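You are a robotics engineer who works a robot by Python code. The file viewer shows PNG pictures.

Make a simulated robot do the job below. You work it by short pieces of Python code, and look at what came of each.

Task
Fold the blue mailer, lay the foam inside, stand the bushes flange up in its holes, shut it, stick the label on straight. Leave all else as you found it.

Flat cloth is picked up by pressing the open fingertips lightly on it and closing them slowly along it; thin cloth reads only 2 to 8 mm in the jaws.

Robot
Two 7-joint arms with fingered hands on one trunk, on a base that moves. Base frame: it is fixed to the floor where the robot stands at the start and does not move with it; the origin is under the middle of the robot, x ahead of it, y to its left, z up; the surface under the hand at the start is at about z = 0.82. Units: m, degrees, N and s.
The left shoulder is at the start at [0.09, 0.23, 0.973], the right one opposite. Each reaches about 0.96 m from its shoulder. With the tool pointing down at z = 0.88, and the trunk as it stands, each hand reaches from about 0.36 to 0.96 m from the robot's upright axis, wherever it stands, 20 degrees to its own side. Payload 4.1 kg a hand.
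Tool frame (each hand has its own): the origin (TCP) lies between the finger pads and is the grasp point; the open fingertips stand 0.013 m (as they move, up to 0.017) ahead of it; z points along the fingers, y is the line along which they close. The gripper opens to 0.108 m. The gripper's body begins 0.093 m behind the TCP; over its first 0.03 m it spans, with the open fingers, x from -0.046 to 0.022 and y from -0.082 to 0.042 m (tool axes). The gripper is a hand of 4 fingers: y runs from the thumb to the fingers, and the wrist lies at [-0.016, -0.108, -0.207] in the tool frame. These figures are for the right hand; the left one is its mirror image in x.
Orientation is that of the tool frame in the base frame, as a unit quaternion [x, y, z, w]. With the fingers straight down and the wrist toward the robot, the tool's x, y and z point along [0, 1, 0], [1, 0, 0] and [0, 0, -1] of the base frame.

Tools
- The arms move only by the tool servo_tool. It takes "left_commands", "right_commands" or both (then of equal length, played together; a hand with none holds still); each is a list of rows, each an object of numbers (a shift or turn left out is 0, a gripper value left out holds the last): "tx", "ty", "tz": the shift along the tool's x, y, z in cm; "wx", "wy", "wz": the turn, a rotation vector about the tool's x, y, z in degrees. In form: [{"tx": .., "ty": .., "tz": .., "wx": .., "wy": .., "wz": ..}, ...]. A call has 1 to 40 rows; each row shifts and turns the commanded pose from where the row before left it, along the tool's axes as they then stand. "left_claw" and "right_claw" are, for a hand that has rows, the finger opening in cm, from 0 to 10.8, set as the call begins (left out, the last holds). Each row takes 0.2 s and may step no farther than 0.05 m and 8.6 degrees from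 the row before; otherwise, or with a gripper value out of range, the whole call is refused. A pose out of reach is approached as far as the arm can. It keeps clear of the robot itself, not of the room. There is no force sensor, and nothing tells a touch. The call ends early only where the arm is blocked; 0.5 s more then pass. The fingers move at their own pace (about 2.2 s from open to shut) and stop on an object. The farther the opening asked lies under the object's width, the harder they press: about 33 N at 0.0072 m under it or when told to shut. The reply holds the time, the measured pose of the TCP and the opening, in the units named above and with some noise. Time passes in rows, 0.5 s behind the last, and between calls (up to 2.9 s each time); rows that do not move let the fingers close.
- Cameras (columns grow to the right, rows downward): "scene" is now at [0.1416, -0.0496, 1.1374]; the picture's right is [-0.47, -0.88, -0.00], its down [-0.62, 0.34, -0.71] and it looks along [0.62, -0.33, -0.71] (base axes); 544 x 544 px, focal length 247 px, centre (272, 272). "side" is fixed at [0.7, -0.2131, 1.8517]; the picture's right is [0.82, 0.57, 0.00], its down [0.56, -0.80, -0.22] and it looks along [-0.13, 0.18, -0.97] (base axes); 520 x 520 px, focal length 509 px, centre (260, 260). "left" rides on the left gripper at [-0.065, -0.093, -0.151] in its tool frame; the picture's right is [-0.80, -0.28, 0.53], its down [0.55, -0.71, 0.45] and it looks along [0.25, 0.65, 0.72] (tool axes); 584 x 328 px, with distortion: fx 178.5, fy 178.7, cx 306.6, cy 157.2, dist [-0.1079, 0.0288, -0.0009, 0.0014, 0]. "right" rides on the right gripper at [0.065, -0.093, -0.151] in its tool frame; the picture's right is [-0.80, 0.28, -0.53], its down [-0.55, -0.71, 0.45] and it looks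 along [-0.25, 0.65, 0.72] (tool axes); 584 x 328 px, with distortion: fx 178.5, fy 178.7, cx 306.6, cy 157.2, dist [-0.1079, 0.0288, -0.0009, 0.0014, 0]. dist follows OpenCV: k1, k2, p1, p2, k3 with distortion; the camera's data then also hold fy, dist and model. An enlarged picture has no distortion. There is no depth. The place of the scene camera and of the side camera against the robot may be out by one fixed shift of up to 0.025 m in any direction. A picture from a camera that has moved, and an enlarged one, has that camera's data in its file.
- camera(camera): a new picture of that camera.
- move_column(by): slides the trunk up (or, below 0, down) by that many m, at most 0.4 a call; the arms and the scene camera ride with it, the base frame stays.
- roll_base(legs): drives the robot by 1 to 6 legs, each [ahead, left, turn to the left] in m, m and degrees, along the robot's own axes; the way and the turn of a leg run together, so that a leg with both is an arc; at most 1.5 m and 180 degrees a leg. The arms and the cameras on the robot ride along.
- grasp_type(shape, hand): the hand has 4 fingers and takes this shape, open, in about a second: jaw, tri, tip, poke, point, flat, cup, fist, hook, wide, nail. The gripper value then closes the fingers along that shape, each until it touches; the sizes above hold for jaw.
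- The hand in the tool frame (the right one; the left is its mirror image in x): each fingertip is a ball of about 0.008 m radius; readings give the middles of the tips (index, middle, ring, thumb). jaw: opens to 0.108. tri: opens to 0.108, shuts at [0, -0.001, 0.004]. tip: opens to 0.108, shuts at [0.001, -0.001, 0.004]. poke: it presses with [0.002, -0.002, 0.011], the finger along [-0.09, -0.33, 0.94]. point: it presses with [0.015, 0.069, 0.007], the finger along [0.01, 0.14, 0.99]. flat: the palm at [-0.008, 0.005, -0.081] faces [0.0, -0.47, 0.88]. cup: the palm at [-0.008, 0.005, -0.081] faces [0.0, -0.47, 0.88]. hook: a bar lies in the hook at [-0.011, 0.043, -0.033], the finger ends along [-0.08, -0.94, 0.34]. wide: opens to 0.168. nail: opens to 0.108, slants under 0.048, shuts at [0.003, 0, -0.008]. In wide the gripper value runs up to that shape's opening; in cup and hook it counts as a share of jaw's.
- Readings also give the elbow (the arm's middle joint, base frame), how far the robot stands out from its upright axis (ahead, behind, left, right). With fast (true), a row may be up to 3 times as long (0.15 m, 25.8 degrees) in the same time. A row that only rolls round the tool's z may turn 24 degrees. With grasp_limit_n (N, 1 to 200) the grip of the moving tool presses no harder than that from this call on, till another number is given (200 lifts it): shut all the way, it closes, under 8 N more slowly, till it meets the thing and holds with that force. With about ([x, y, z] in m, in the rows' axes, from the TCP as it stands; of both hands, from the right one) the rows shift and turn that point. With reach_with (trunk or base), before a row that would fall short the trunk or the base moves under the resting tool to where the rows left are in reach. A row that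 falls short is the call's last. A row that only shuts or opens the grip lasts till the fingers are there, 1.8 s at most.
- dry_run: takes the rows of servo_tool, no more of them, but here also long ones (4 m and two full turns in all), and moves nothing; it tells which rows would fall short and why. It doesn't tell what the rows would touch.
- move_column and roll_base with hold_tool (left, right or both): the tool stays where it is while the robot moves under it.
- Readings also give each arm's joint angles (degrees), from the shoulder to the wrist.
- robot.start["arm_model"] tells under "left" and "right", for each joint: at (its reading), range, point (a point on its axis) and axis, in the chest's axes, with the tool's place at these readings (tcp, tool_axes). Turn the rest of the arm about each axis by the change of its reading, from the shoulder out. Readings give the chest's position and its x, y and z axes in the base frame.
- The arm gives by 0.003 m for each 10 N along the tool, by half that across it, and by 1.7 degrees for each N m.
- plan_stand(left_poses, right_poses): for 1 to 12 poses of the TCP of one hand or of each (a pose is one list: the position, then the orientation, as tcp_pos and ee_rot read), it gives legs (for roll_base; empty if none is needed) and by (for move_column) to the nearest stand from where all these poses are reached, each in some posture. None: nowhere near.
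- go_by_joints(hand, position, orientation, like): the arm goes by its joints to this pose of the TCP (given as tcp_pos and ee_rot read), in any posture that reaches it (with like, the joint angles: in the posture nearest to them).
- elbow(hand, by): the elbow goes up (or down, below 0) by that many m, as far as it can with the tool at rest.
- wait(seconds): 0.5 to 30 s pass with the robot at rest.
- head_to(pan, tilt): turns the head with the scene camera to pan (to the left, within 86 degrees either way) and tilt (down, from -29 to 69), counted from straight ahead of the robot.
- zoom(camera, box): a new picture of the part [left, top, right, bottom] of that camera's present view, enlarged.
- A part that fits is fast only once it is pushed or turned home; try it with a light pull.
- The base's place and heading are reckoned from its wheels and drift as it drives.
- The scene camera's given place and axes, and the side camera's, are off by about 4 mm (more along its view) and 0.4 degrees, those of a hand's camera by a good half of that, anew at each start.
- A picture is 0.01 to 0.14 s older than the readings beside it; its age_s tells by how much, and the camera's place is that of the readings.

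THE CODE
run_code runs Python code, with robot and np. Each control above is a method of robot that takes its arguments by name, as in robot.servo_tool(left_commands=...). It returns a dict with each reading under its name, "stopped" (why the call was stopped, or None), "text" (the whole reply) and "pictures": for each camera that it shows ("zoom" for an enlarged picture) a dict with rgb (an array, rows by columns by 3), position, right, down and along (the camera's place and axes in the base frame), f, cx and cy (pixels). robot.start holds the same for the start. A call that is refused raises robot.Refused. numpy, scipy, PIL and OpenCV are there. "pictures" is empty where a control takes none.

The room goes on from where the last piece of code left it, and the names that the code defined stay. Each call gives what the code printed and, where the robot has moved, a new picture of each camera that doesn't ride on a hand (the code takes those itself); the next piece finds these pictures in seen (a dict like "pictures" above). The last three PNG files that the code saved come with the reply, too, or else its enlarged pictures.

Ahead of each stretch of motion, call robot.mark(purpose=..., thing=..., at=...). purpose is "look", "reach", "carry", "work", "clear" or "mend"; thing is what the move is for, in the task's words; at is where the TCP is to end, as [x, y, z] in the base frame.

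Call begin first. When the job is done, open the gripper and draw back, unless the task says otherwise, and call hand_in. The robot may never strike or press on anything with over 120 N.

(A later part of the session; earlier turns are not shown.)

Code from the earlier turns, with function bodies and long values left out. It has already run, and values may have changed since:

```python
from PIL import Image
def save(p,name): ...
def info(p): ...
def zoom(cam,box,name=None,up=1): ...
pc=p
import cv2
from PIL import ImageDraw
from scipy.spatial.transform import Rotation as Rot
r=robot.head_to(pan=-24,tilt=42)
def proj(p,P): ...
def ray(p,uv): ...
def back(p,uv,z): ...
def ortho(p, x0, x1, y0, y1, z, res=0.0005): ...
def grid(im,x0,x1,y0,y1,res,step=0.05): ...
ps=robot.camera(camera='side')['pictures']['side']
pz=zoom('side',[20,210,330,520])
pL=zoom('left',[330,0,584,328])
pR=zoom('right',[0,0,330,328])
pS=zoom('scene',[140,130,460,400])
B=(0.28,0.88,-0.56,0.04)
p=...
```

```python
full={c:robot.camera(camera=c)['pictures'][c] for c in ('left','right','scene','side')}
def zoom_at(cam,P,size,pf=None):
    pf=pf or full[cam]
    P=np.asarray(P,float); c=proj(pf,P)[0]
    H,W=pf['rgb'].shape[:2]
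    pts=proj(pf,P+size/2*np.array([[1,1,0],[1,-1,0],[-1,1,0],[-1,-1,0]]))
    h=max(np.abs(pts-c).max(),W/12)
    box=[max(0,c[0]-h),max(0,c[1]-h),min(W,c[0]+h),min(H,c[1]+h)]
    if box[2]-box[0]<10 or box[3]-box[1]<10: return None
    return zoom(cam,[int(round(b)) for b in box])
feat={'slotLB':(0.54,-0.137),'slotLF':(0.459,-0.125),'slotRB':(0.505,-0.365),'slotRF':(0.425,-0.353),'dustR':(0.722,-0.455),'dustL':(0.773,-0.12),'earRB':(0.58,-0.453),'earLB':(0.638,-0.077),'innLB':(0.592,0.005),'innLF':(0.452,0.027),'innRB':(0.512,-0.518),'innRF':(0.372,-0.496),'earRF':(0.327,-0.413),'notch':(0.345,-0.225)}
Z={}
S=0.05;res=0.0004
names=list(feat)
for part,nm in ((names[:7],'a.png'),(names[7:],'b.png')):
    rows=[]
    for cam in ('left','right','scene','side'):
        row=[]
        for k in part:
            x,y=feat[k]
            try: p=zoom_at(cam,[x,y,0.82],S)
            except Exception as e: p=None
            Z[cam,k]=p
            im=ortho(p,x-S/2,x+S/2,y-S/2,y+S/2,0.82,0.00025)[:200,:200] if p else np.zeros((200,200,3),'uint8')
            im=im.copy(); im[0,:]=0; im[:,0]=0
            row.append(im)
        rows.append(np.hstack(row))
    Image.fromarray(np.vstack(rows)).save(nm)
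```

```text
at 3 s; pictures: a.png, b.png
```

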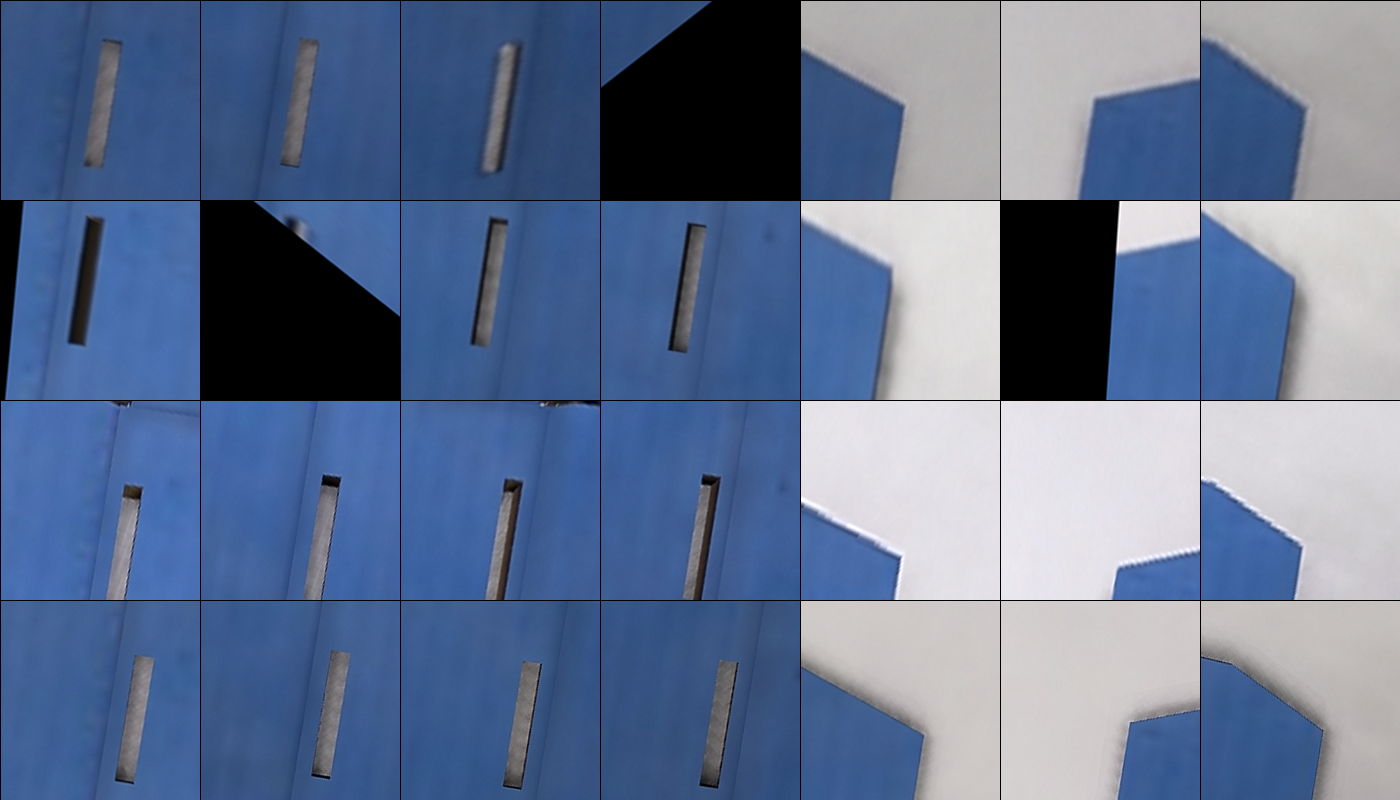

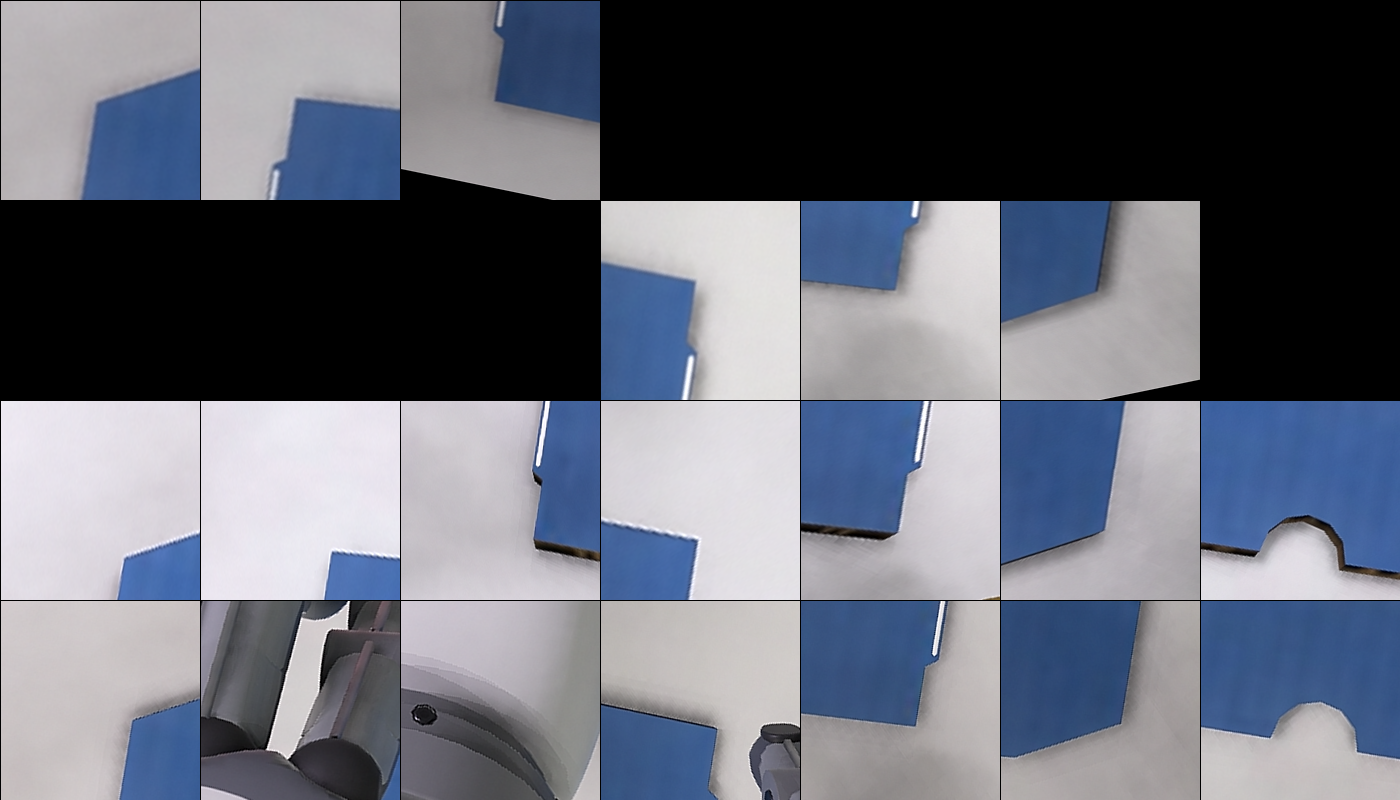

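```python
from scipy.optimize import least_squares
picks={
('slotLB','t'):{'left':(113,40),'right':(95,17),'scene':(133,85),'side':(144,56)},
('slotLB','b'):{'left':(94,167),'right':(76,145),'side':(124,183)},
('slotLF','t'):{'left':(110,39),'scene':(131,76),'side':(141,51)},
('slotLF','b'):{'left':(90,166),'side':(121,178)},
('slotRB','t'):{'left':(111,42),'right':(98,18),'scene':(113,79),'side':(132,62)},
('slotRB','b'):{'left':(91,173),'right':(80,146),'side':(112,189)},
('slotRF','t'):{'right':(97,24),'scene':(111,75),'side':(128,60)},
('slotRF','b'):{'right':(77,151),'side':(109,187)},
('dustR',''):{'left':(105,105),'right':(92,67),'scene':(102,156),'side':(124,135)},
('dustL',''):{'left':(95,100),'scene':(118,168),'side':(131,122)},
('earRB',''):{'left':(106,107),'right':(94,78),'scene':(102,147),'side':(123,130)},
('earLB',''):{'left':(97,102),'scene':(125,158),'side':(133,120)},
('innLB',''):{'left':(96,98),'scene':(132,152)},
('innLF',''):{'left':(95,101),'scene':(135,141)},
('innRB',''):{'right':(95,81),'scene':(98,140),'side':(117,129)},
('innRF',''):{'right':(95,90),'scene':(98,133),'side':(116,125)},
('earRF',''):{'right':(98,91),'scene':(105,130),'side':(122,123)},
}
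obs=[]
keys=list(picks)
for i,k in enumerate(keys):
    x,y=feat[k[0]]
    for cam,(c,r_) in picks[k].items():
        P=np.array([x+0.025-r_*0.00025,y+0.025-c*0.00025,0.82])
        p=Z[cam,k[0]]; d=P-p['position']; obs.append((i,cam,p['position'].copy(),d/np.linalg.norm(d)))
cams=['left','right','scene','side']
def unpack(v):
    C={c:(v[6*j:6*j+3],v[6*j+3:6*j+6]) for j,c in enumerate(cams)}
    return C,v[24:27],v[27],v[28:].reshape(-1,3)
def resid(v):
    C,sh,z0,P=unpack(v); R=[]
    for i,cam,o,d in obs:
        t,w=C[cam]; o2=o+t+(sh if cam in('scene','side') else 0); d2=Rot.from_rotvec(w).apply(d)
        e=P[i]-o2; R+=list((e-d2*(e@d2))/0.0004)
    for c in cams:
        t,w=C[c]; s=0.55 if c in('left','right') else 1
        R+=list(t/(0.003*s)); R+=list(w/np.radians(0.3*s))
    R+=list(sh/0.012)
    for i,k in enumerate(keys): R.append((P[i,2]-z0)/(0.0002 if k[0].startswith('slot') else 0.003))
    R.append((z0-0.823)/0.005)
    return np.array(R)
v0=np.concatenate([np.zeros(27),[0.823],np.array([[*feat[k[0]],0.823] for k in keys]).ravel()])
sol=least_squares(resid,v0,x_scale=0.001)
C,sh,z0,P=unpack(sol.x)
np.set_printoptions(precision=4,suppress=True,linewidth=150)
cov=np.linalg.inv(sol.jac.T@sol.jac)
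print(sol.cost,sh,z0,np.sqrt(np.diag(cov))[24:31])
for c in cams: print(c,C[c][0],np.degrees(C[c][1]))
for k,p in zip(keys,P): print(k,p)
```

```text
6.655484988307917 [0.0052 0.0059 0.0077] 0.8230378868732147 [0.0028 0.003  0.0029 0.0017 0.0014 0.0014 0.0017]
left [ 0.0013 -0.0002  0.0001] [ 0.0108 -0.1378  0.0483]
right [-0.0014  0.0001 -0.0002] [ 0.0527  0.1076 -0.0813]
scene [ 0.     -0.0006  0.0012] [ 0.2592 -0.0687  0.0675]
side [ 0.0003  0.0009 -0.0008] [ 0.0891 -0.0673  0.255 ]
('slotLB', 't') [ 0.5568 -0.14    0.823 ]
('slotLB', 'b') [ 0.5251 -0.1352  0.823 ]
('slotLF', 't') [ 0.4766 -0.1274  0.823 ]
('slotLF', 'b') [ 0.445  -0.1226  0.823 ]
('slotRB', 't') [ 0.5215 -0.3658  0.8231]
('slotRB', 'b') [ 0.4895 -0.361   0.823 ]
('slotRF', 't') [ 0.4414 -0.3533  0.823 ]
('slotRF', 'b') [ 0.4098 -0.3485  0.8231]
('dustR', '') [ 0.7211 -0.4531  0.8238]
('dustL', '') [ 0.774  -0.1186  0.8226]
('earRB', '') [ 0.5799 -0.4515  0.8234]
('earLB', '') [ 0.6388 -0.0766  0.8228]
('innLB', '') [0.594  0.0053 0.8226]
('innLF', '') [0.454  0.027  0.8223]
('innRB', '') [ 0.5122 -0.5155  0.8235]
('innRF', '') [ 0.3726 -0.4939  0.8231]
('earRF', '') [ 0.3278 -0.4124  0.8229]
at 3 s; pictures: none, as the robot has not moved
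```

```python
CAL={}
for c in cams:
    p=full[c]; Rc=np.stack([p['right'],p['down'],p['along']],1)
    t,w=C[c]
    CAL[c]=dict(tc=Rc.T@t,wc=Rc.T@w,sh=sh.copy() if c in('scene','side') else np.zeros(3))
def fix(p,cam):
    if p.get('fixed'): return p
    q=dict(p); Rc=np.stack([p['right'],p['down'],p['along']],1); k=CAL[cam]
    q['position']=p['position']+Rc@k['tc']+k['sh']
    R2=Rot.from_rotvec(Rc@k['wc']).as_matrix()@Rc
    q['right'],q['down'],q['along']=R2.T; q['fixed']=True
    return q
def cam(c): return fix(robot.camera(camera=c)['pictures'][c],c)
def zm(c,box,name=None,up=1): return fix(zoom(c,[int(round(b)) for b in box],name,up),c)
def zm_at(c,P,size,name=None,up=1.7,pf=None):
    pf=pf or cam(c)
    P=np.asarray(P,float); cc=proj(pf,P)[0]; H,W=pf['rgb'].shape[:2]
    dist=(P-pf['position'])@pf['along']
    h=max(size/2*pf['f']/dist,10)
    hx=h*W/max(W,H) if W==H else h*W/H; hy=h
    x0=np.clip(cc[0]-hx,0,max(0,W-2*hx)); y0=np.clip(cc[1]-hy,0,max(0,H-2*hy))
    return zm(c,[x0,y0,min(W,x0+2*hx),min(H,y0+2*hy)],name,up)
class Frame:
    def __init__(s,x,y,deg,z=0.82): s.o=np.array([x,y,z]); s.deg=deg; s.R=Rot.from_euler('z',deg,degrees=True).as_matrix()
    def w(s,P): return np.asarray(P,float)@s.R.T+s.o
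    def l(s,P): return (np.asarray(P,float)-s.o)@s.R
    def d(s,v): return np.asarray(v,float)@s.R.T
BF=Frame(0.4833,-0.2442,-8.87)
def orthoF(ps,F,u0,u1,v0,v1,h,res):
    if isinstance(ps,dict): ps=[ps]
    us=np.arange(u1,u0,-res); vs=np.arange(v1,v0,-res)
    U,V=np.meshgrid(us,vs,indexing='ij'); W=F.w(np.stack([U.ravel(),V.ravel(),np.full(U.size,h)],-1))
    out=np.zeros((*U.shape,3),'uint8')
    for p in ps:
        uv=proj(p,W).reshape(*U.shape,2).astype('float32')-0.5
        H_,W_=p['rgb'].shape[:2]
        ok=(uv[...,0]>2)&(uv[...,0]<W_-3)&(uv[...,1]>2)&(uv[...,1]<H_-3)&(((W-p['position'])@p['along']).reshape(U.shape)>0)
        im=cv2.remap(np.asarray(p['rgb']).astype('uint8'),uv[...,0],uv[...,1],cv2.INTER_CUBIC); out[ok]=im[ok]
    return out
def side_tiles(F,u0,u1,v0,v1,h=0.003,n=100):
    pf=cam('side'); uv=proj(pf,F.w([[u,v,h] for u in(u0,u1) for v in(v0,v1)]))
    lo=np.clip(uv.min(0)-3,0,520); hi=np.clip(uv.max(0)+3,0,520); T=[]
    for a in np.arange(lo[0],hi[0],n-4):
        for b in np.arange(lo[1],hi[1],n-4):
            a2=min(a,520-n); b2=min(b,520-n)
            T.append(zm('side',[a2,b2,a2+n,b2+n]))
    return T
T0=side_tiles(BF,-0.17,0.38,-0.28,0.28)
Bx=(-0.16,0.16,-0.28,0.04); grid(orthoF(T0,BF,*Bx,0.003,0.00025),*Bx,0.00025,0.02).save('a.png')
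Bx=(0.10,0.38,-0.2,0.2); grid(orthoF(T0,BF,*Bx,0.003,0.0003),*Bx,0.0003,0.02).save('b.png')
T1=side_tiles(BF,-0.2,0.55,0.1,0.65)
Bx=(-0.22,0.55,-0.35,0.7); grid(orthoF([cam('side')]+T1+T0,BF,*Bx,0.0,0.0008),*Bx,0.0008,0.05).save('c.png')
```

```text
at 3 s; pictures: a.png, b.png, c.png
```

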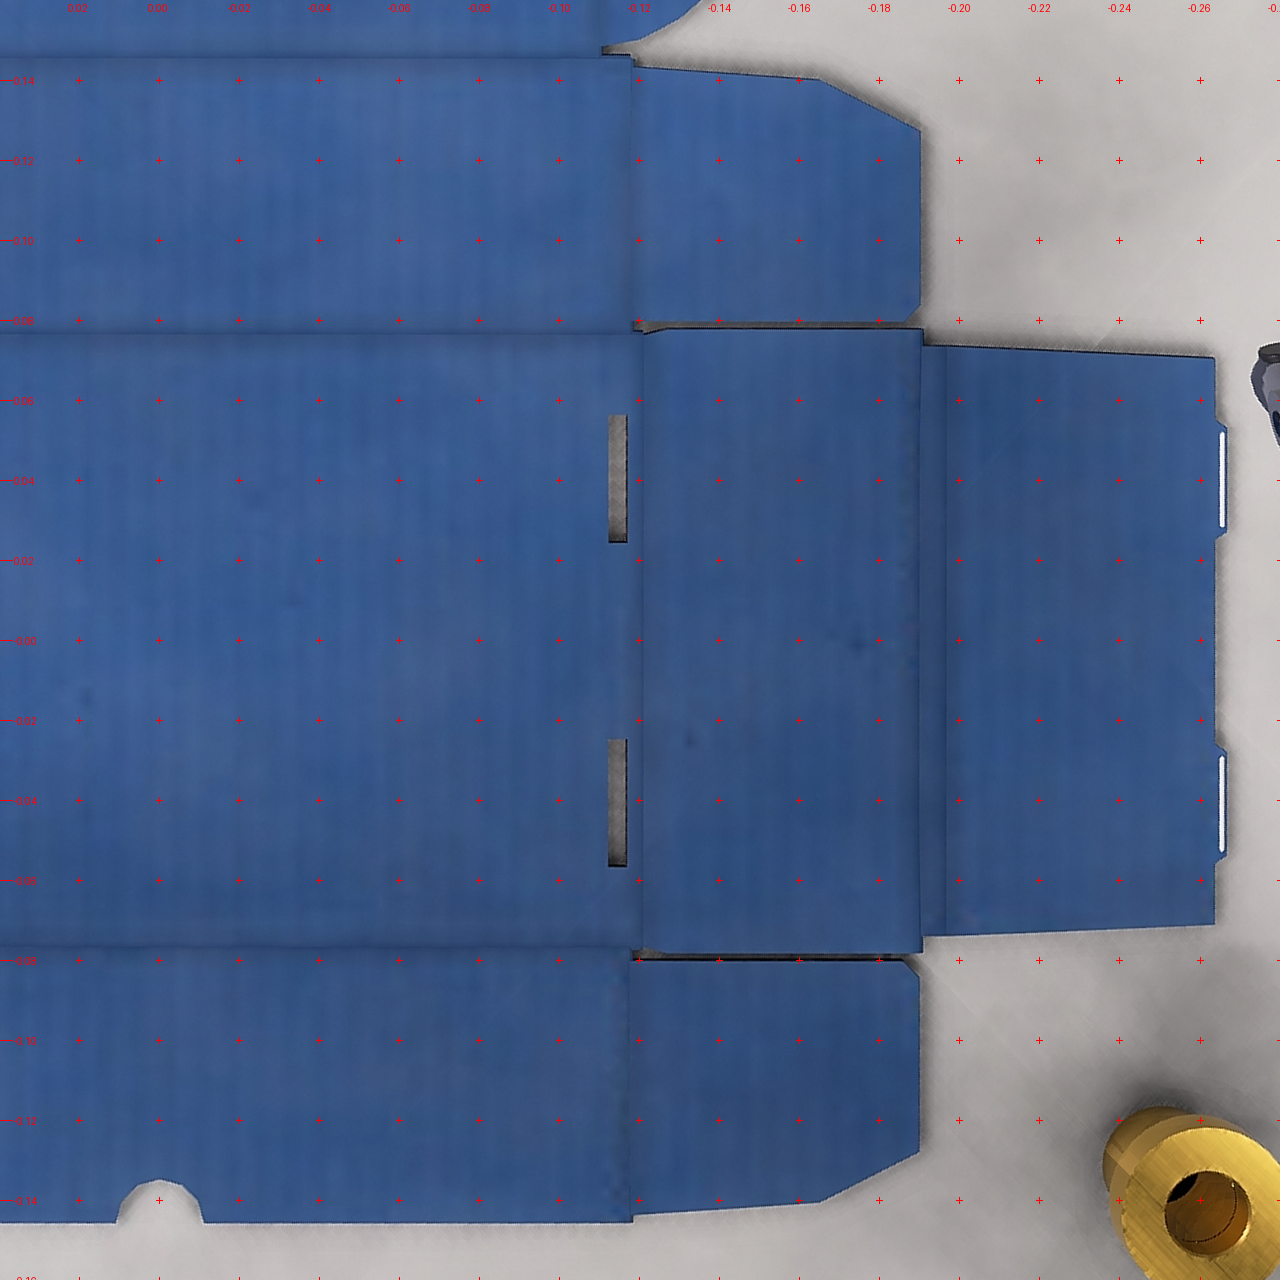

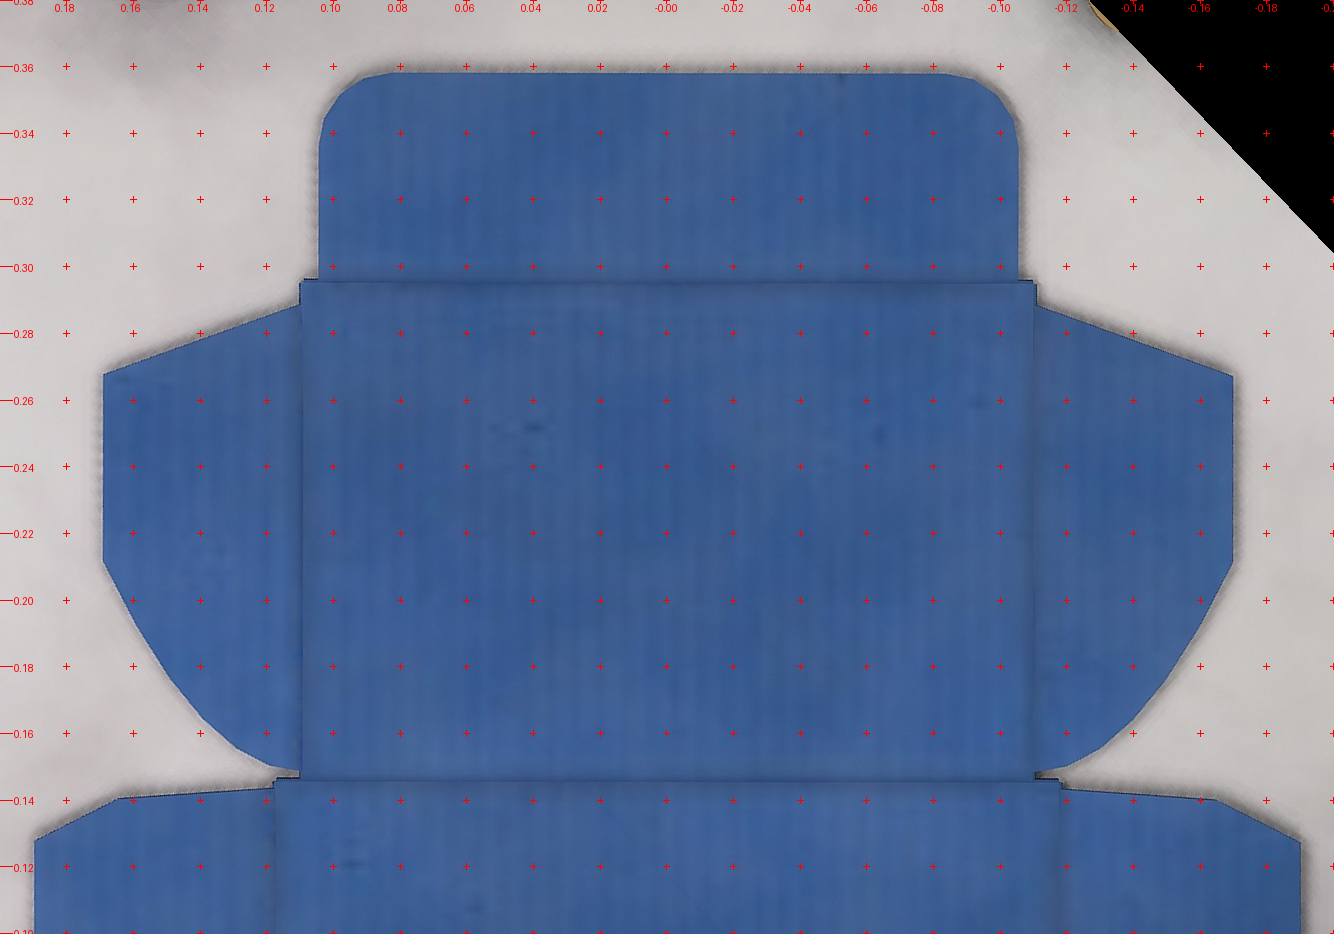

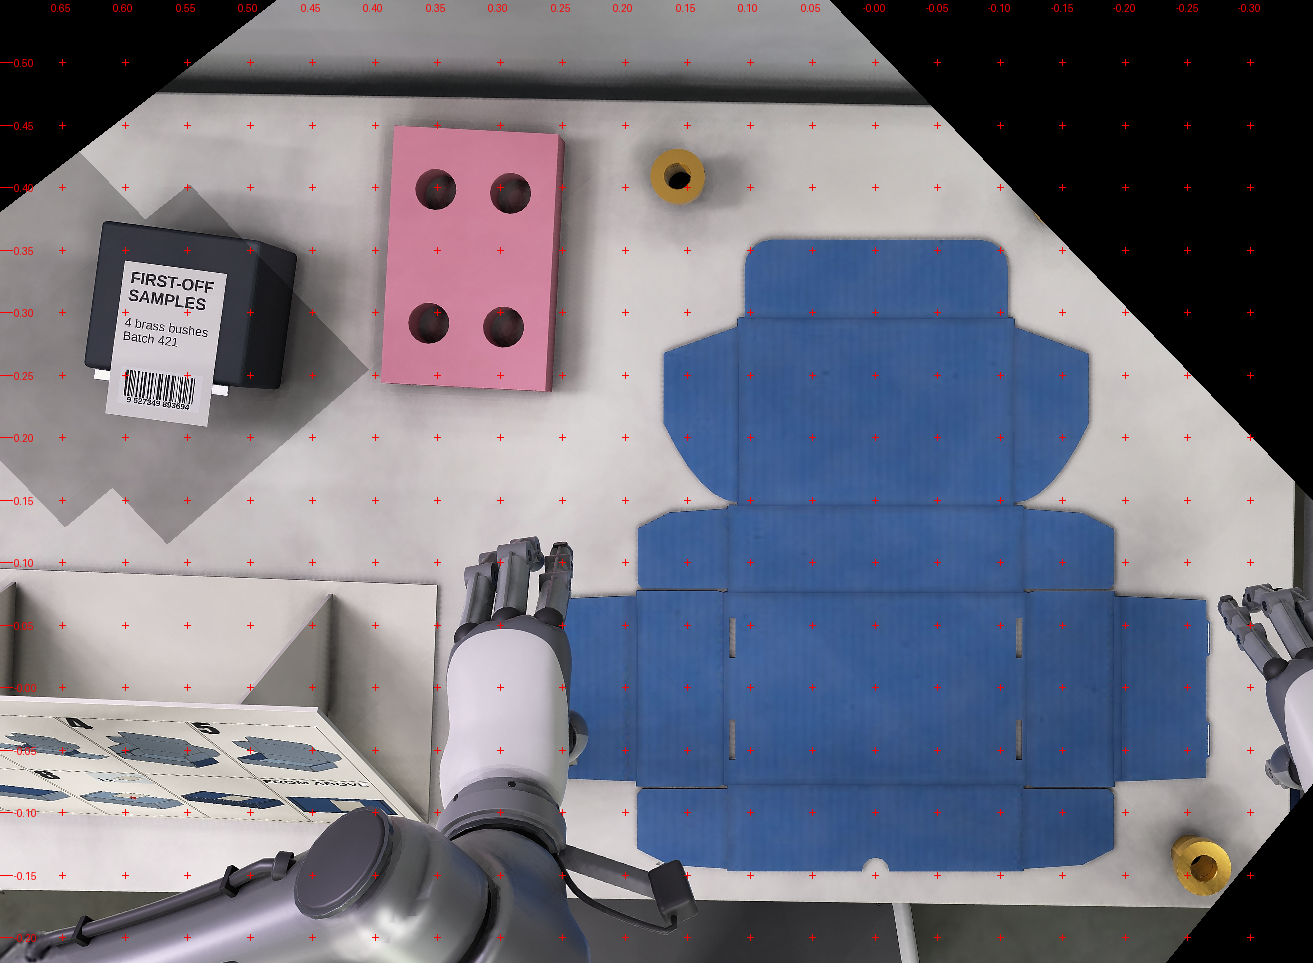

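```python
p=zm('scene',[385,115,485,235],'a.png',1.7)
p=zm('scene',[50,0,230,180],'b.png',1.7)
p=zm('right',[270,80,450,290],'c.png',1.7)
```

```text
at 3 s; pictures: a.png, b.png, c.png
```

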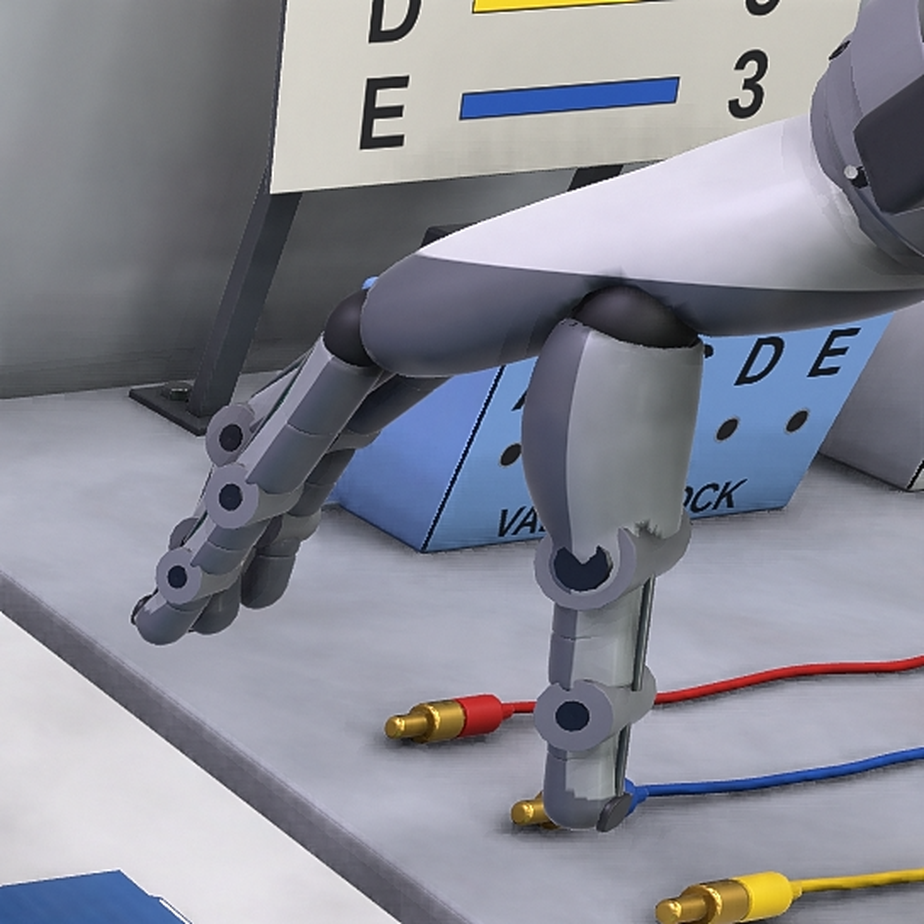

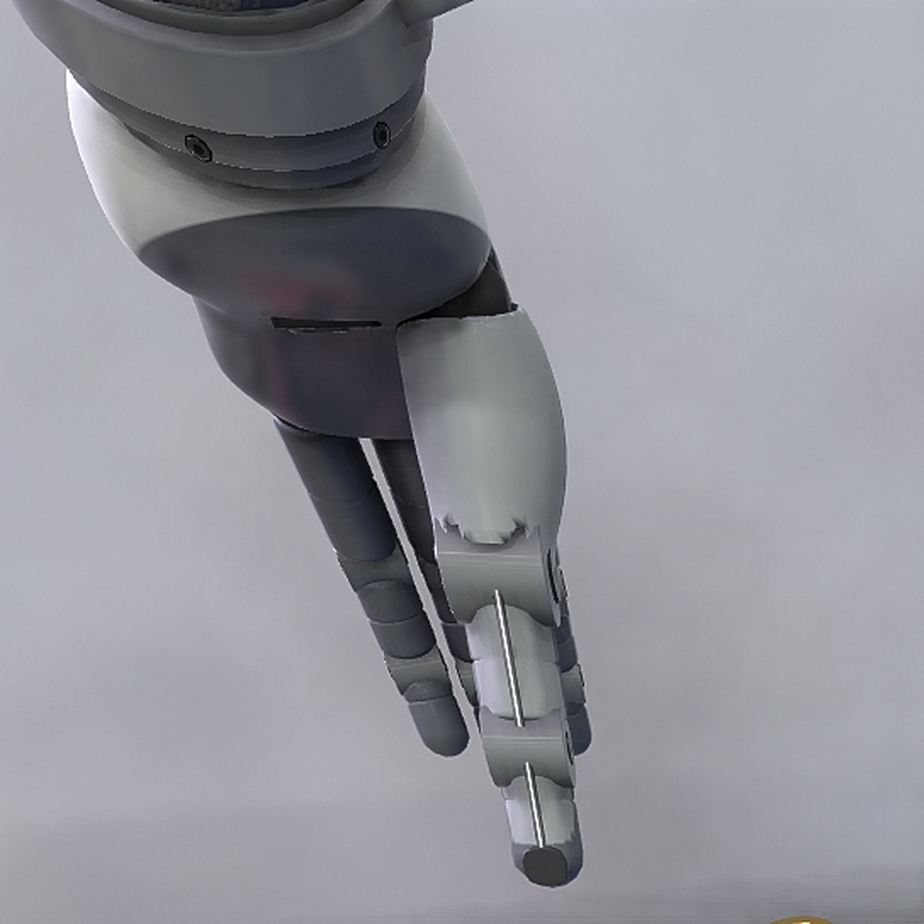

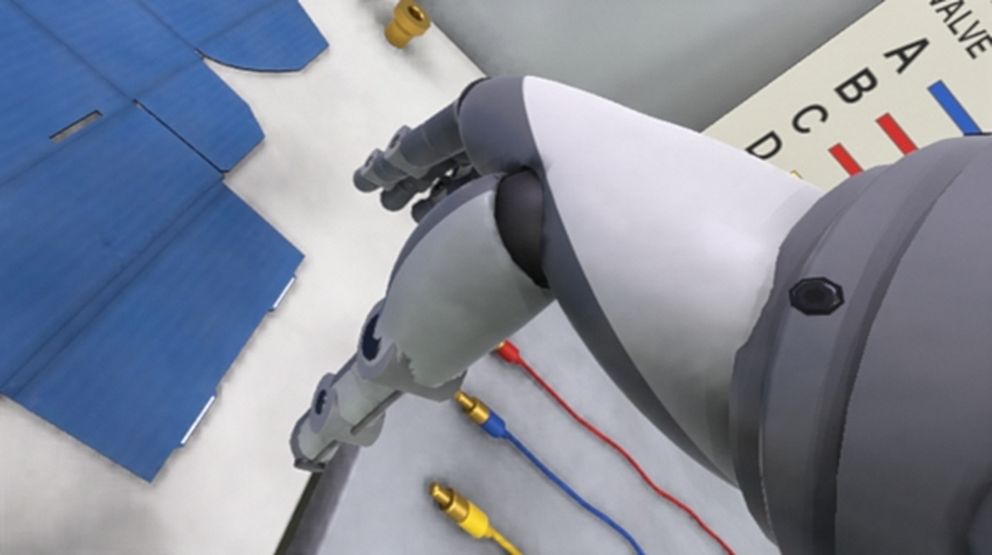

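```python
def tri(*obs):
    A=np.zeros((3,3));b=np.zeros(3)
    for p,uv in obs:
        d=ray(p,uv)[0];M=np.eye(3)-np.outer(d,d);A+=M;b+=M@p['position']
    X=np.linalg.solve(A,b)
    err=[float(np.linalg.norm(np.cross(X-p['position'],ray(p,uv)[0]))) for p,uv in obs]
    return X,np.round(err,4)
ps=cam('side');pc=cam('scene')
X,e=tri((ps,(301,175)),(pc,(23,126))); print('card top right',X,BF.l(X),e)
print('card bottom right',BF.l(back(pc,(93,354),0.823)), 'top left',BF.l(back(ps,(473,19),X[2])))
pA=zm('scene',[20,165,130,275],'a.png',1.7)
pB=zm('scene',[100,160,220,280],'b.png',1.7)
pC=zm('side',[320,265,470,435],'c.png',1.7)
```

```text
card top right [0.5765 0.095  1.0852] [0.0398 0.3495 0.2652] [0.0004 0.0004]
card bottom right [[-0.1095  0.3567  0.003 ]] top left [[0.0574 0.7723 0.2652]]
at 3 s; pictures: a.png, b.png, c.png
```

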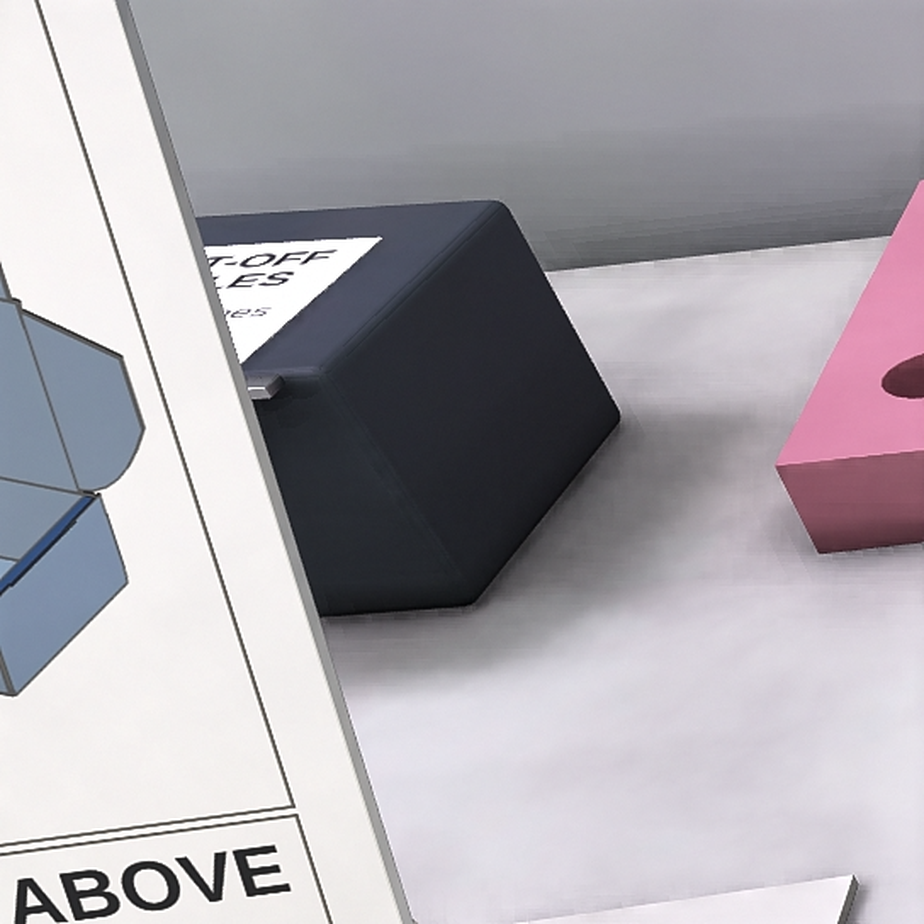

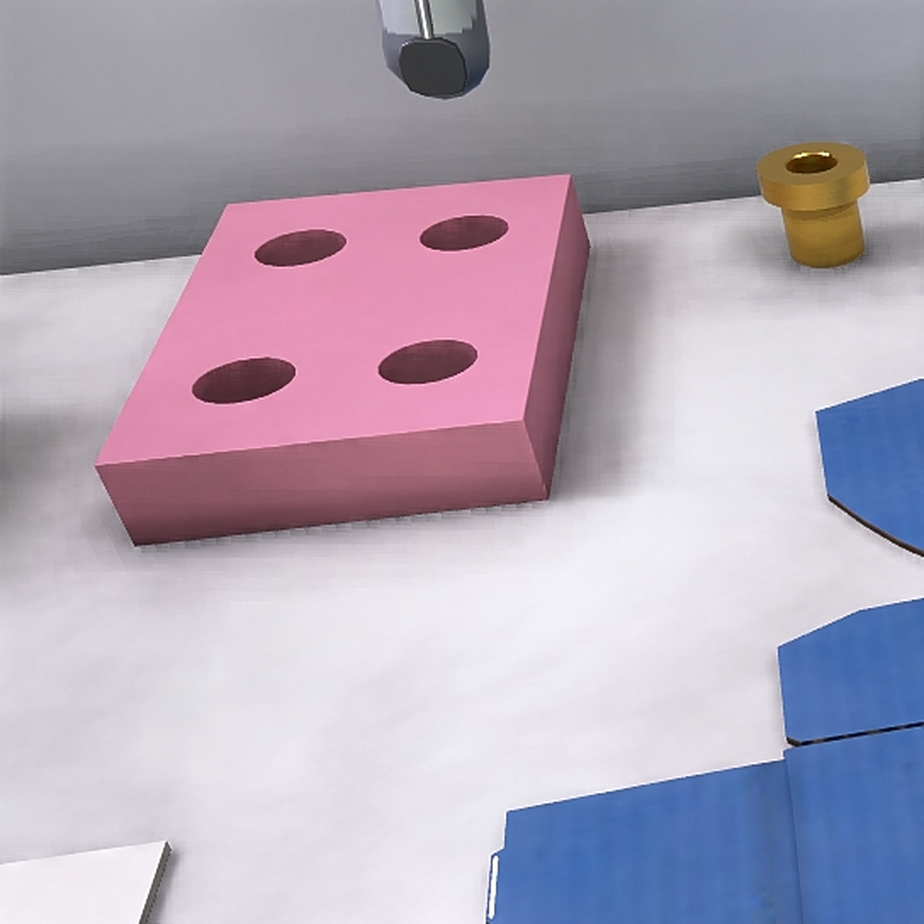

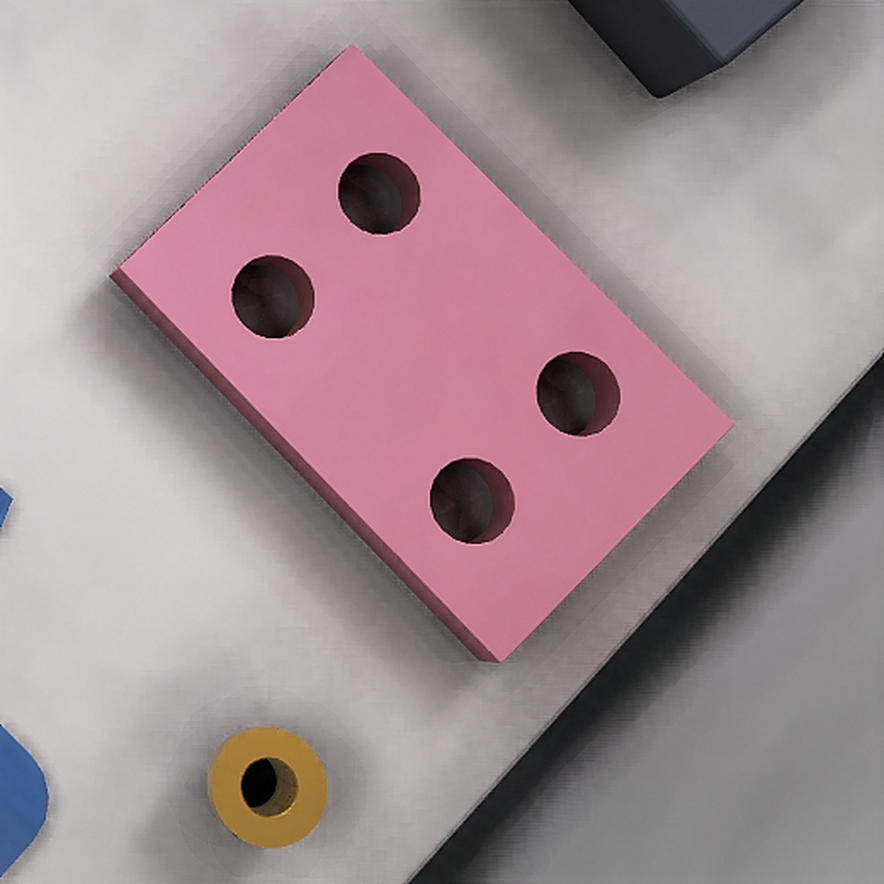

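```python
k=1/1.7
def T(a,b,pa,pb): return tri((pa,np.array(a)*k),(pb,np.array(b)*k))
foam={}
for n,a,b in [('FL',(96,464),(353,43)),('FR',(523,420),(120,267)),('BR',(570,174),(501,661)),('BL',(227,204),(734,425)),('hFL',(243.5,380),(379,193.5)),('hFR',(428,361.5),(273,296.5)),('hBL',(300.5,247.5),(578.5,393.5)),('hBR',(464,232.5),(472,501)),('FRbot',(549,498),(110,275)),('bush',(812,161),(268,787))]:
    X,e=T(a,b,pB,pC); foam[n]=X; print(n,X,BF.l(X),e)
print('hole dia',np.linalg.norm(np.diff(back(pC,np.array([(338,193.5),(420,193.5)])*k,0.852),axis=0)))
print('flange dia',np.linalg.norm(np.diff(back(pC,np.array([(208,787),(328,787)])*k,foam['bush'][2]),axis=0)),'bore',np.linalg.norm(np.diff(back(pC,np.array([(240,787),(298,787)])*k,foam['bush'][2]),axis=0)))
dd=np.linalg.norm(foam['bush']-pB['position'])
ang=lambda a,b: np.arccos(ray(pB,np.array(a)*k)[0]@ray(pB,np.array(b)*k)[0])
print('body dia',dd*ang((787,240),(863,240)),'flange',dd*ang((757,180),(869,180)))
pD=zm('side',[395,185,500,290])
k2=1/1.8
X,e=tri((pA,np.array((382,238))*k),(pD,np.array((469,670))*k2)); print('label BR',X,BF.l(X),e)
lab=back(pD,np.array([(469,670),(723,459),(368,76),(116,277),(150,392),(484,127)])*k2,X[2]); print(lab,BF.l(lab))
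H=cv2.getPerspectiveTransform(np.float32([(300,419),(735,623),(624,935),(203,704)]),np.float32([(0.078,0.1225),(0.078,-0.1225),(-0.078,-0.1225),(-0.078,0.1225)]))
q=cv2.perspectiveTransform(np.float32([[(461,541),(598,606),(519,829),(387,757),(405,812)]]),H)[0]; print(q,q[:4].mean(0))
```

```text
FL [0.7835 0.0996 0.8499] [0.2436 0.386  0.0299] [0.0005 0.0005]
FR [ 0.7573 -0.025   0.8496] [0.2369 0.2589 0.0296] [0.0001 0.0001]
BR [ 0.9522 -0.0656  0.8502] [0.4357 0.2487 0.0302] [0. 0.]
BL [0.9791 0.0589 0.8497] [0.4431 0.3759 0.0297] [0.0003 0.0003]
hFL [0.8231 0.0561 0.8498] [0.2894 0.3491 0.0298] [0.0001 0.0001]
hFR [ 0.8111 -0.0007  0.8499] [0.2863 0.2911 0.0299] [0. 0.]
hBL [0.9251 0.0348 0.8498] [0.3934 0.3438 0.0298] [0. 0.]
hBR [ 0.9131 -0.0221  0.8499] [0.3904 0.2857 0.0299] [0.0002 0.0002]
FRbot [ 0.7573 -0.025   0.8209] [0.2369 0.2588 0.0009] [0.0004 0.0004]
bush [ 0.9043 -0.1529  0.8582] [0.4019 0.1551 0.0382] [0.0002 0.0002]
hole dia 0.03142689466695123
flange dia 0.043487939733924036 bore 0.021019199061958153
body dia 0.029106280188411025 flange 0.04240514005605722
label BR [0.8769 0.1867 0.895 ] [0.3225 0.4864 0.075 ] [0. 0.]
[[0.8769 0.1867 0.895 ]
 [0.8985 0.2603 0.895 ]
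 [0.7887 0.2922 0.895 ]
 [0.7671 0.219  0.895 ]
 [0.7872 0.2006 0.895 ]
 [0.8162 0.2967 0.895 ]] [[0.3225 0.4864 0.075 ]
 [0.3324 0.5624 0.075 ]
 [0.2191 0.5771 0.075 ]
 [0.209  0.5014 0.075 ]
 [0.2317 0.4863 0.075 ]
 [0.2455 0.5858 0.075 ]]
[[ 0.0571  0.0182]
 [ 0.0574 -0.0581]
 [-0.057  -0.0578]
 [-0.0566  0.0178]
 [-0.0767 -0.0005]] [ 0.0002 -0.02  ]
at 3 s; pictures: 139_zoom.png
```

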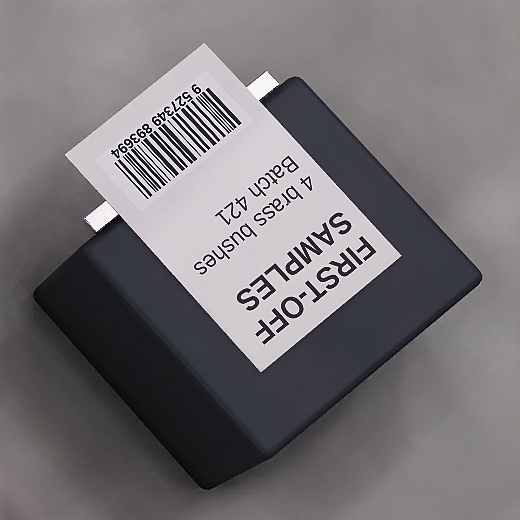

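```python
AM=robot.start['arm_model']
ST=dict(r) if 'left_tcp_pos' in r else dict(robot.start)
print(ST.keys())
def fk(hand,q,chest_p,chest_R):
    m=AM[hand]; R=np.eye(3); t=np.zeros(3); pts=[]
    for i in range(7):
        p=np.array(m['point'][i]); a=np.array(m['axis'][i]); a/=np.linalg.norm(a)
        pts.append(R@p+t)
        Ri=Rot.from_rotvec(a*np.radians(q[i]-m['at'][i])).as_matrix()
        t=R@(p-Ri@p)+t; R=R@Ri
    P=R@np.array(m['tcp'])+t; Rt=R@np.array(m['tool_axes']).T
    return chest_R@P+chest_p, chest_R@Rt, np.array(pts)@chest_R.T+chest_p
def chest(st): return np.array(st['chest position']),np.array(st['chest axes']).T
for h in('left','right'):
    P,R_,pts=fk(h,ST[h+'_joint angles'],*chest(ST)); print(h,P,ST[h+'_tcp_pos']); print(pts); print((pts[4:]-P)@R_)
def ik(hand,P,R,q0,cp,cR,wq=0.02,qref=None):
    lo,hi=np.array(AM[hand]['range']).T
    qref=np.array(q0 if qref is None else qref,float)
    def f(q):
        p,Rr,_=fk(hand,q,cp,cR)
        return np.concatenate([(p-P)*1000,np.degrees(Rot.from_matrix(R.T@Rr).as_rotvec())*3,(q-qref)*wq])
    s=least_squares(f,np.clip(q0,lo+2.1,hi-2.1),bounds=(lo+2,hi-2),max_nfev=60)
    return s.x,np.linalg.norm(s.fun[:3]),np.linalg.norm(s.fun[3:6])/3
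R0=np.array([[0,1,0],[1,0,0],[0,0,-1.]]).T
def ori(yaw=0,pitch=0,roll=0,F=None):
    # yaw about vertical (left +); pitch>0: fingers point toward the tool's +y; roll>0: fingers point toward the tool's +x
    R=Rot.from_euler('z',yaw+(F.deg if F else 0),degrees=True).as_matrix()@R0
    return R@Rot.from_euler('x',-pitch,degrees=True).as_matrix()@Rot.from_euler('y',roll,degrees=True).as_matrix()
print(ori(0,20,0)[:,2],ori(0,0,20)[:,2])
```

```text
dict_keys(['stopped', 'text', 'time', 'left_tcp_pos', 'left_ee_rot', 'left_finger_gap', 'left_shape', 'left_fingertips', 'left_joint angles', 'left_elbow', 'right_tcp_pos', 'right_ee_rot', 'right_finger_gap', 'right_shape', 'right_fingertips', 'right_joint angles', 'right_elbow', 'trunk travel left (down, up)', 'robot x, y, heading', 'stands out', 'chest position', 'chest axes', 'head pan, tilt', 'pictures'])
left [ 0.5765 -0.0406  1.0438] [0.5799, -0.0425, 1.0401]
[[ 0.0698  0.1652  0.9447]
 [ 0.0896  0.2296  0.9741]
 [ 0.1865  0.2576  1.0292]
 [ 0.4164  0.2923  1.166 ]
 [ 0.466   0.2065  1.2142]
 [ 0.4683 -0.0244  1.2507]
 [ 0.5013 -0.0244  1.2067]]
[[ 0.2471 -0.1106 -0.1704]
 [ 0.0162 -0.1082 -0.2069]
 [ 0.0162 -0.0751 -0.163 ]]
right [ 0.454  -0.5116  0.914 ] [0.4575, -0.5126, 0.9105]
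[[ 0.0698 -0.1661  0.9447]
 [ 0.0622 -0.2393  0.946 ]
 [ 0.0506 -0.3535  0.9488]
 [ 0.0514 -0.6226  0.9703]
 [ 0.1461 -0.5928  1.0181]
 [ 0.3457 -0.5277  1.1208]
 [ 0.3788 -0.5277  1.077 ]]
[[-0.0808 -0.308  -0.1042]
 [-0.0162 -0.1082 -0.2069]
 [-0.0161 -0.0751 -0.163 ]]
[ 0.342   0.     -0.9397] [ 0.      0.342  -0.9397]
at 3 s; pictures: none, as the robot has not moved
```

```python
robot.mark(purpose='reach',thing='blue mailer',at=[0.56,-0.29,1.29])
r=robot.move_column(by=0.25); print(r['stopped'])
r=robot.roll_base(legs=[[0.0,-0.165,-9.0]]); print(r['stopped'])
r=robot.head_to(pan=0,tilt=52)
ST=r; print(r['text'])
```

```text
None
None
time: 10.2
left_tcp_pos: [0.5516, -0.3009, 1.2897]
left_ee_rot: [0.761, 0.649, -0.001, -0.002]
left_finger_gap: 0.1077
left_shape: jaw
left_fingertips: [[-0.0093, 0.0616, 0.0045], [0.0104, 0.0621, 0.0041], [0.028, 0.0621, -0.0001], [0.0071, -0.0606, 0.0027]]
left_joint angles: [114.8, 39.0, -64.1, 82.9, -98.1, 97.1, -112.1]
left_elbow: [0.4426, 0.057, 1.4107]
right_tcp_pos: [0.3548, -0.7449, 1.1592]
right_ee_rot: [0.761, 0.648, 0.0, -0.002]
right_finger_gap: 0.1078
right_shape: jaw
right_fingertips: [[0.009, 0.061, 0.0036], [-0.0097, 0.0626, 0.0036], [-0.0281, 0.0616, 0.0002], [-0.0075, -0.0607, 0.0024]]
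right_joint angles: [-20.6, 90.5, 48.0, 126.6, 88.6, -80.3, 32.6]
right_elbow: [-0.0631, -0.7836, 1.2201]
trunk travel left (down, up): [-0.698, 0.242]
robot x, y, heading: [-0.0154, -0.1642, -9.3]
stands out: [0.662, 0.289, 0.361, 0.697]
chest position: [-0.0112, -0.1668, 1.1915]
chest axes: [[0.9871, -0.16, -0.0031], [0.1601, 0.9871, 0.0022], [0.0027, -0.0027, 1.0]]
head pan, tilt: [-0.1, 52.1]
at 10 s; pictures: scene, side
```

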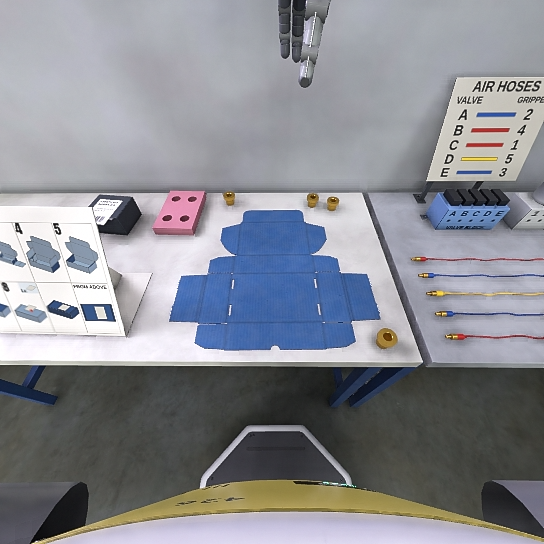

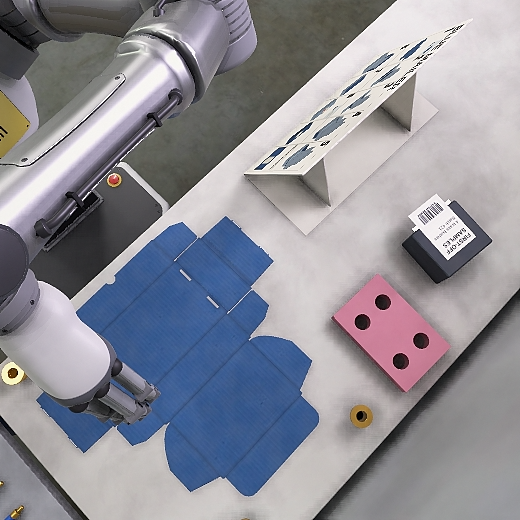

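```python
# blank model: panels in flat BF coordinates
def mirror(poly): return [(u,-v) for u,v in poly]
def flipu(poly): return [(-u,v) for u,v in poly]
ear=[(0.080,0.118),(0.1433,0.118),(0.140,0.165),(0.1275,0.190),(0.084,0.190),(0.080,0.186)]
outer=[(-0.078,0.121),(0.078,0.121),(0.078,0.190),(-0.078,0.190)]
strip=[(-0.074,0.190),(0.074,0.190),(0.074,0.1967),(-0.074,0.1967)]
inner=[(-0.074,0.1967),(0.074,0.1967),(0.0708,0.2637),(0.055,0.2637),(0.053,0.2667),(0.027,0.2667),(0.026,0.2637),(-0.026,0.2637),(-0.027,0.2667),(-0.053,0.2667),(-0.055,0.2637),(-0.0708,0.2637)]
dust=[(0.149,0.110),(0.2885,0.110),(0.2675,0.1695),(0.2115,0.1695),(0.192,0.1595),(0.176,0.149),(0.164,0.139),(0.1555,0.129),(0.150,0.119)]
wall=[(0.0767,-0.118),(0.1455,-0.118),(0.1455,0.118),(0.0767,0.118)]
PAN={ # name:(parent, hinge point(u,v), outward dir, polygon)
'floor':(None,None,None,[(-0.0767,-0.121),(0.0767,-0.121),(0.0767,0.121),(-0.0767,0.121)]),
'front':('floor',(-0.0767,0),(-1,0),flipu(wall)),
'back':('floor',(0.0767,0),(1,0),wall),
'eFL':('front',(0,0.118),(0,1),flipu(ear)),'eFR':('front',(0,-0.118),(0,-1),mirror(flipu(ear))),
'eBL':('back',(0,0.118),(0,1),ear),'eBR':('back',(0,-0.118),(0,-1),mirror(ear)),
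'oL':('floor',(0,0.121),(0,1),outer),'oR':('floor',(0,-0.121),(0,-1),mirror(outer)),
'sL':('oL',(0,0.190),(0,1),strip),'sR':('oR',(0,-0.190),(0,-1),mirror(strip)),
'iL':('sL',(0,0.1967),(0,1),inner),'iR':('sR',(0,-0.1967),(0,-1),mirror(inner)),
'lid':('back',(0.1455,0),(1,0),[(0.1455,-0.110),(0.2953,-0.110),(0.2953,0.110),(0.1455,0.110)]),
'tuck':('lid',(0.2953,0),(1,0),[(0.2953,-0.105),(0.336,-0.105),(0.345,-0.1035),(0.352,-0.099),(0.3565,-0.092),(0.358,-0.083),(0.358,0.083),(0.3565,0.092),(0.352,0.099),(0.345,0.1035),(0.336,0.105),(0.2953,0.105)]),
'dL':('lid',(0,0.110),(0,1),dust),'dR':('lid',(0,-0.110),(0,-1),mirror(dust)),
}
HZ=0.0015
def ptf(n,A):
    par,hp,od,_=PAN[n]
    if par is None: return np.eye(3),np.zeros(3)
    Rp,tp=ptf(par,A); a=np.cross([od[0],od[1],0],[0,0,1.]); p=np.array([hp[0],hp[1],HZ])
    Ri=Rot.from_rotvec(a*np.radians(A.get(n,0))).as_matrix()
    return Rp@Ri,Rp@(p-Ri@p)+tp
def ppt(n,A,u,v,h=HZ):
    R_,t=ptf(n,A); return R_@np.array([u,v,h])+t
def ppoly(n,A,h=HZ):
    R_,t=ptf(n,A); return np.array([(u,v,h) for u,v in PAN[n][3]])@R_.T+t
def overlay(p,name,A=None,F=None,up=1.7,pts=None,h=HZ,only=None):
    F=F or BF
    im=Image.fromarray(np.asarray(p['rgb']).astype('uint8')); im=im.resize((int(im.width*up),int(im.height*up)),Image.LANCZOS); d=ImageDraw.Draw(im)
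    if A is not None:
        for n in PAN:
            if only and n not in only: continue
            uv=proj(p,F.w(ppoly(n,A,h)))*up; d.line([tuple(x) for x in uv]+[tuple(uv[0])],fill=(255,255,0),width=1)
    if pts is not None:
        for x,y in proj(p,pts)*up: d.ellipse([x-3,y-3,x+3,y+3],outline='red')
    im.save(name)
p=zm('scene',[155,185,395,425]); overlay(p,'a.png',{},h=0.003,up=2)
Bx=(-0.18,0.40,-0.3,0.3)
pl=cam('left'); print(proj(pl,BF.w([[0,0,0],[0.2,0,0]])))
save(pl,'b.png'); save(cam('right'),'c.png')
```

```text
[[390.3701 270.2267]
 [359.1713 210.1208]]
at 10 s; pictures: a.png, b.png, c.png
```

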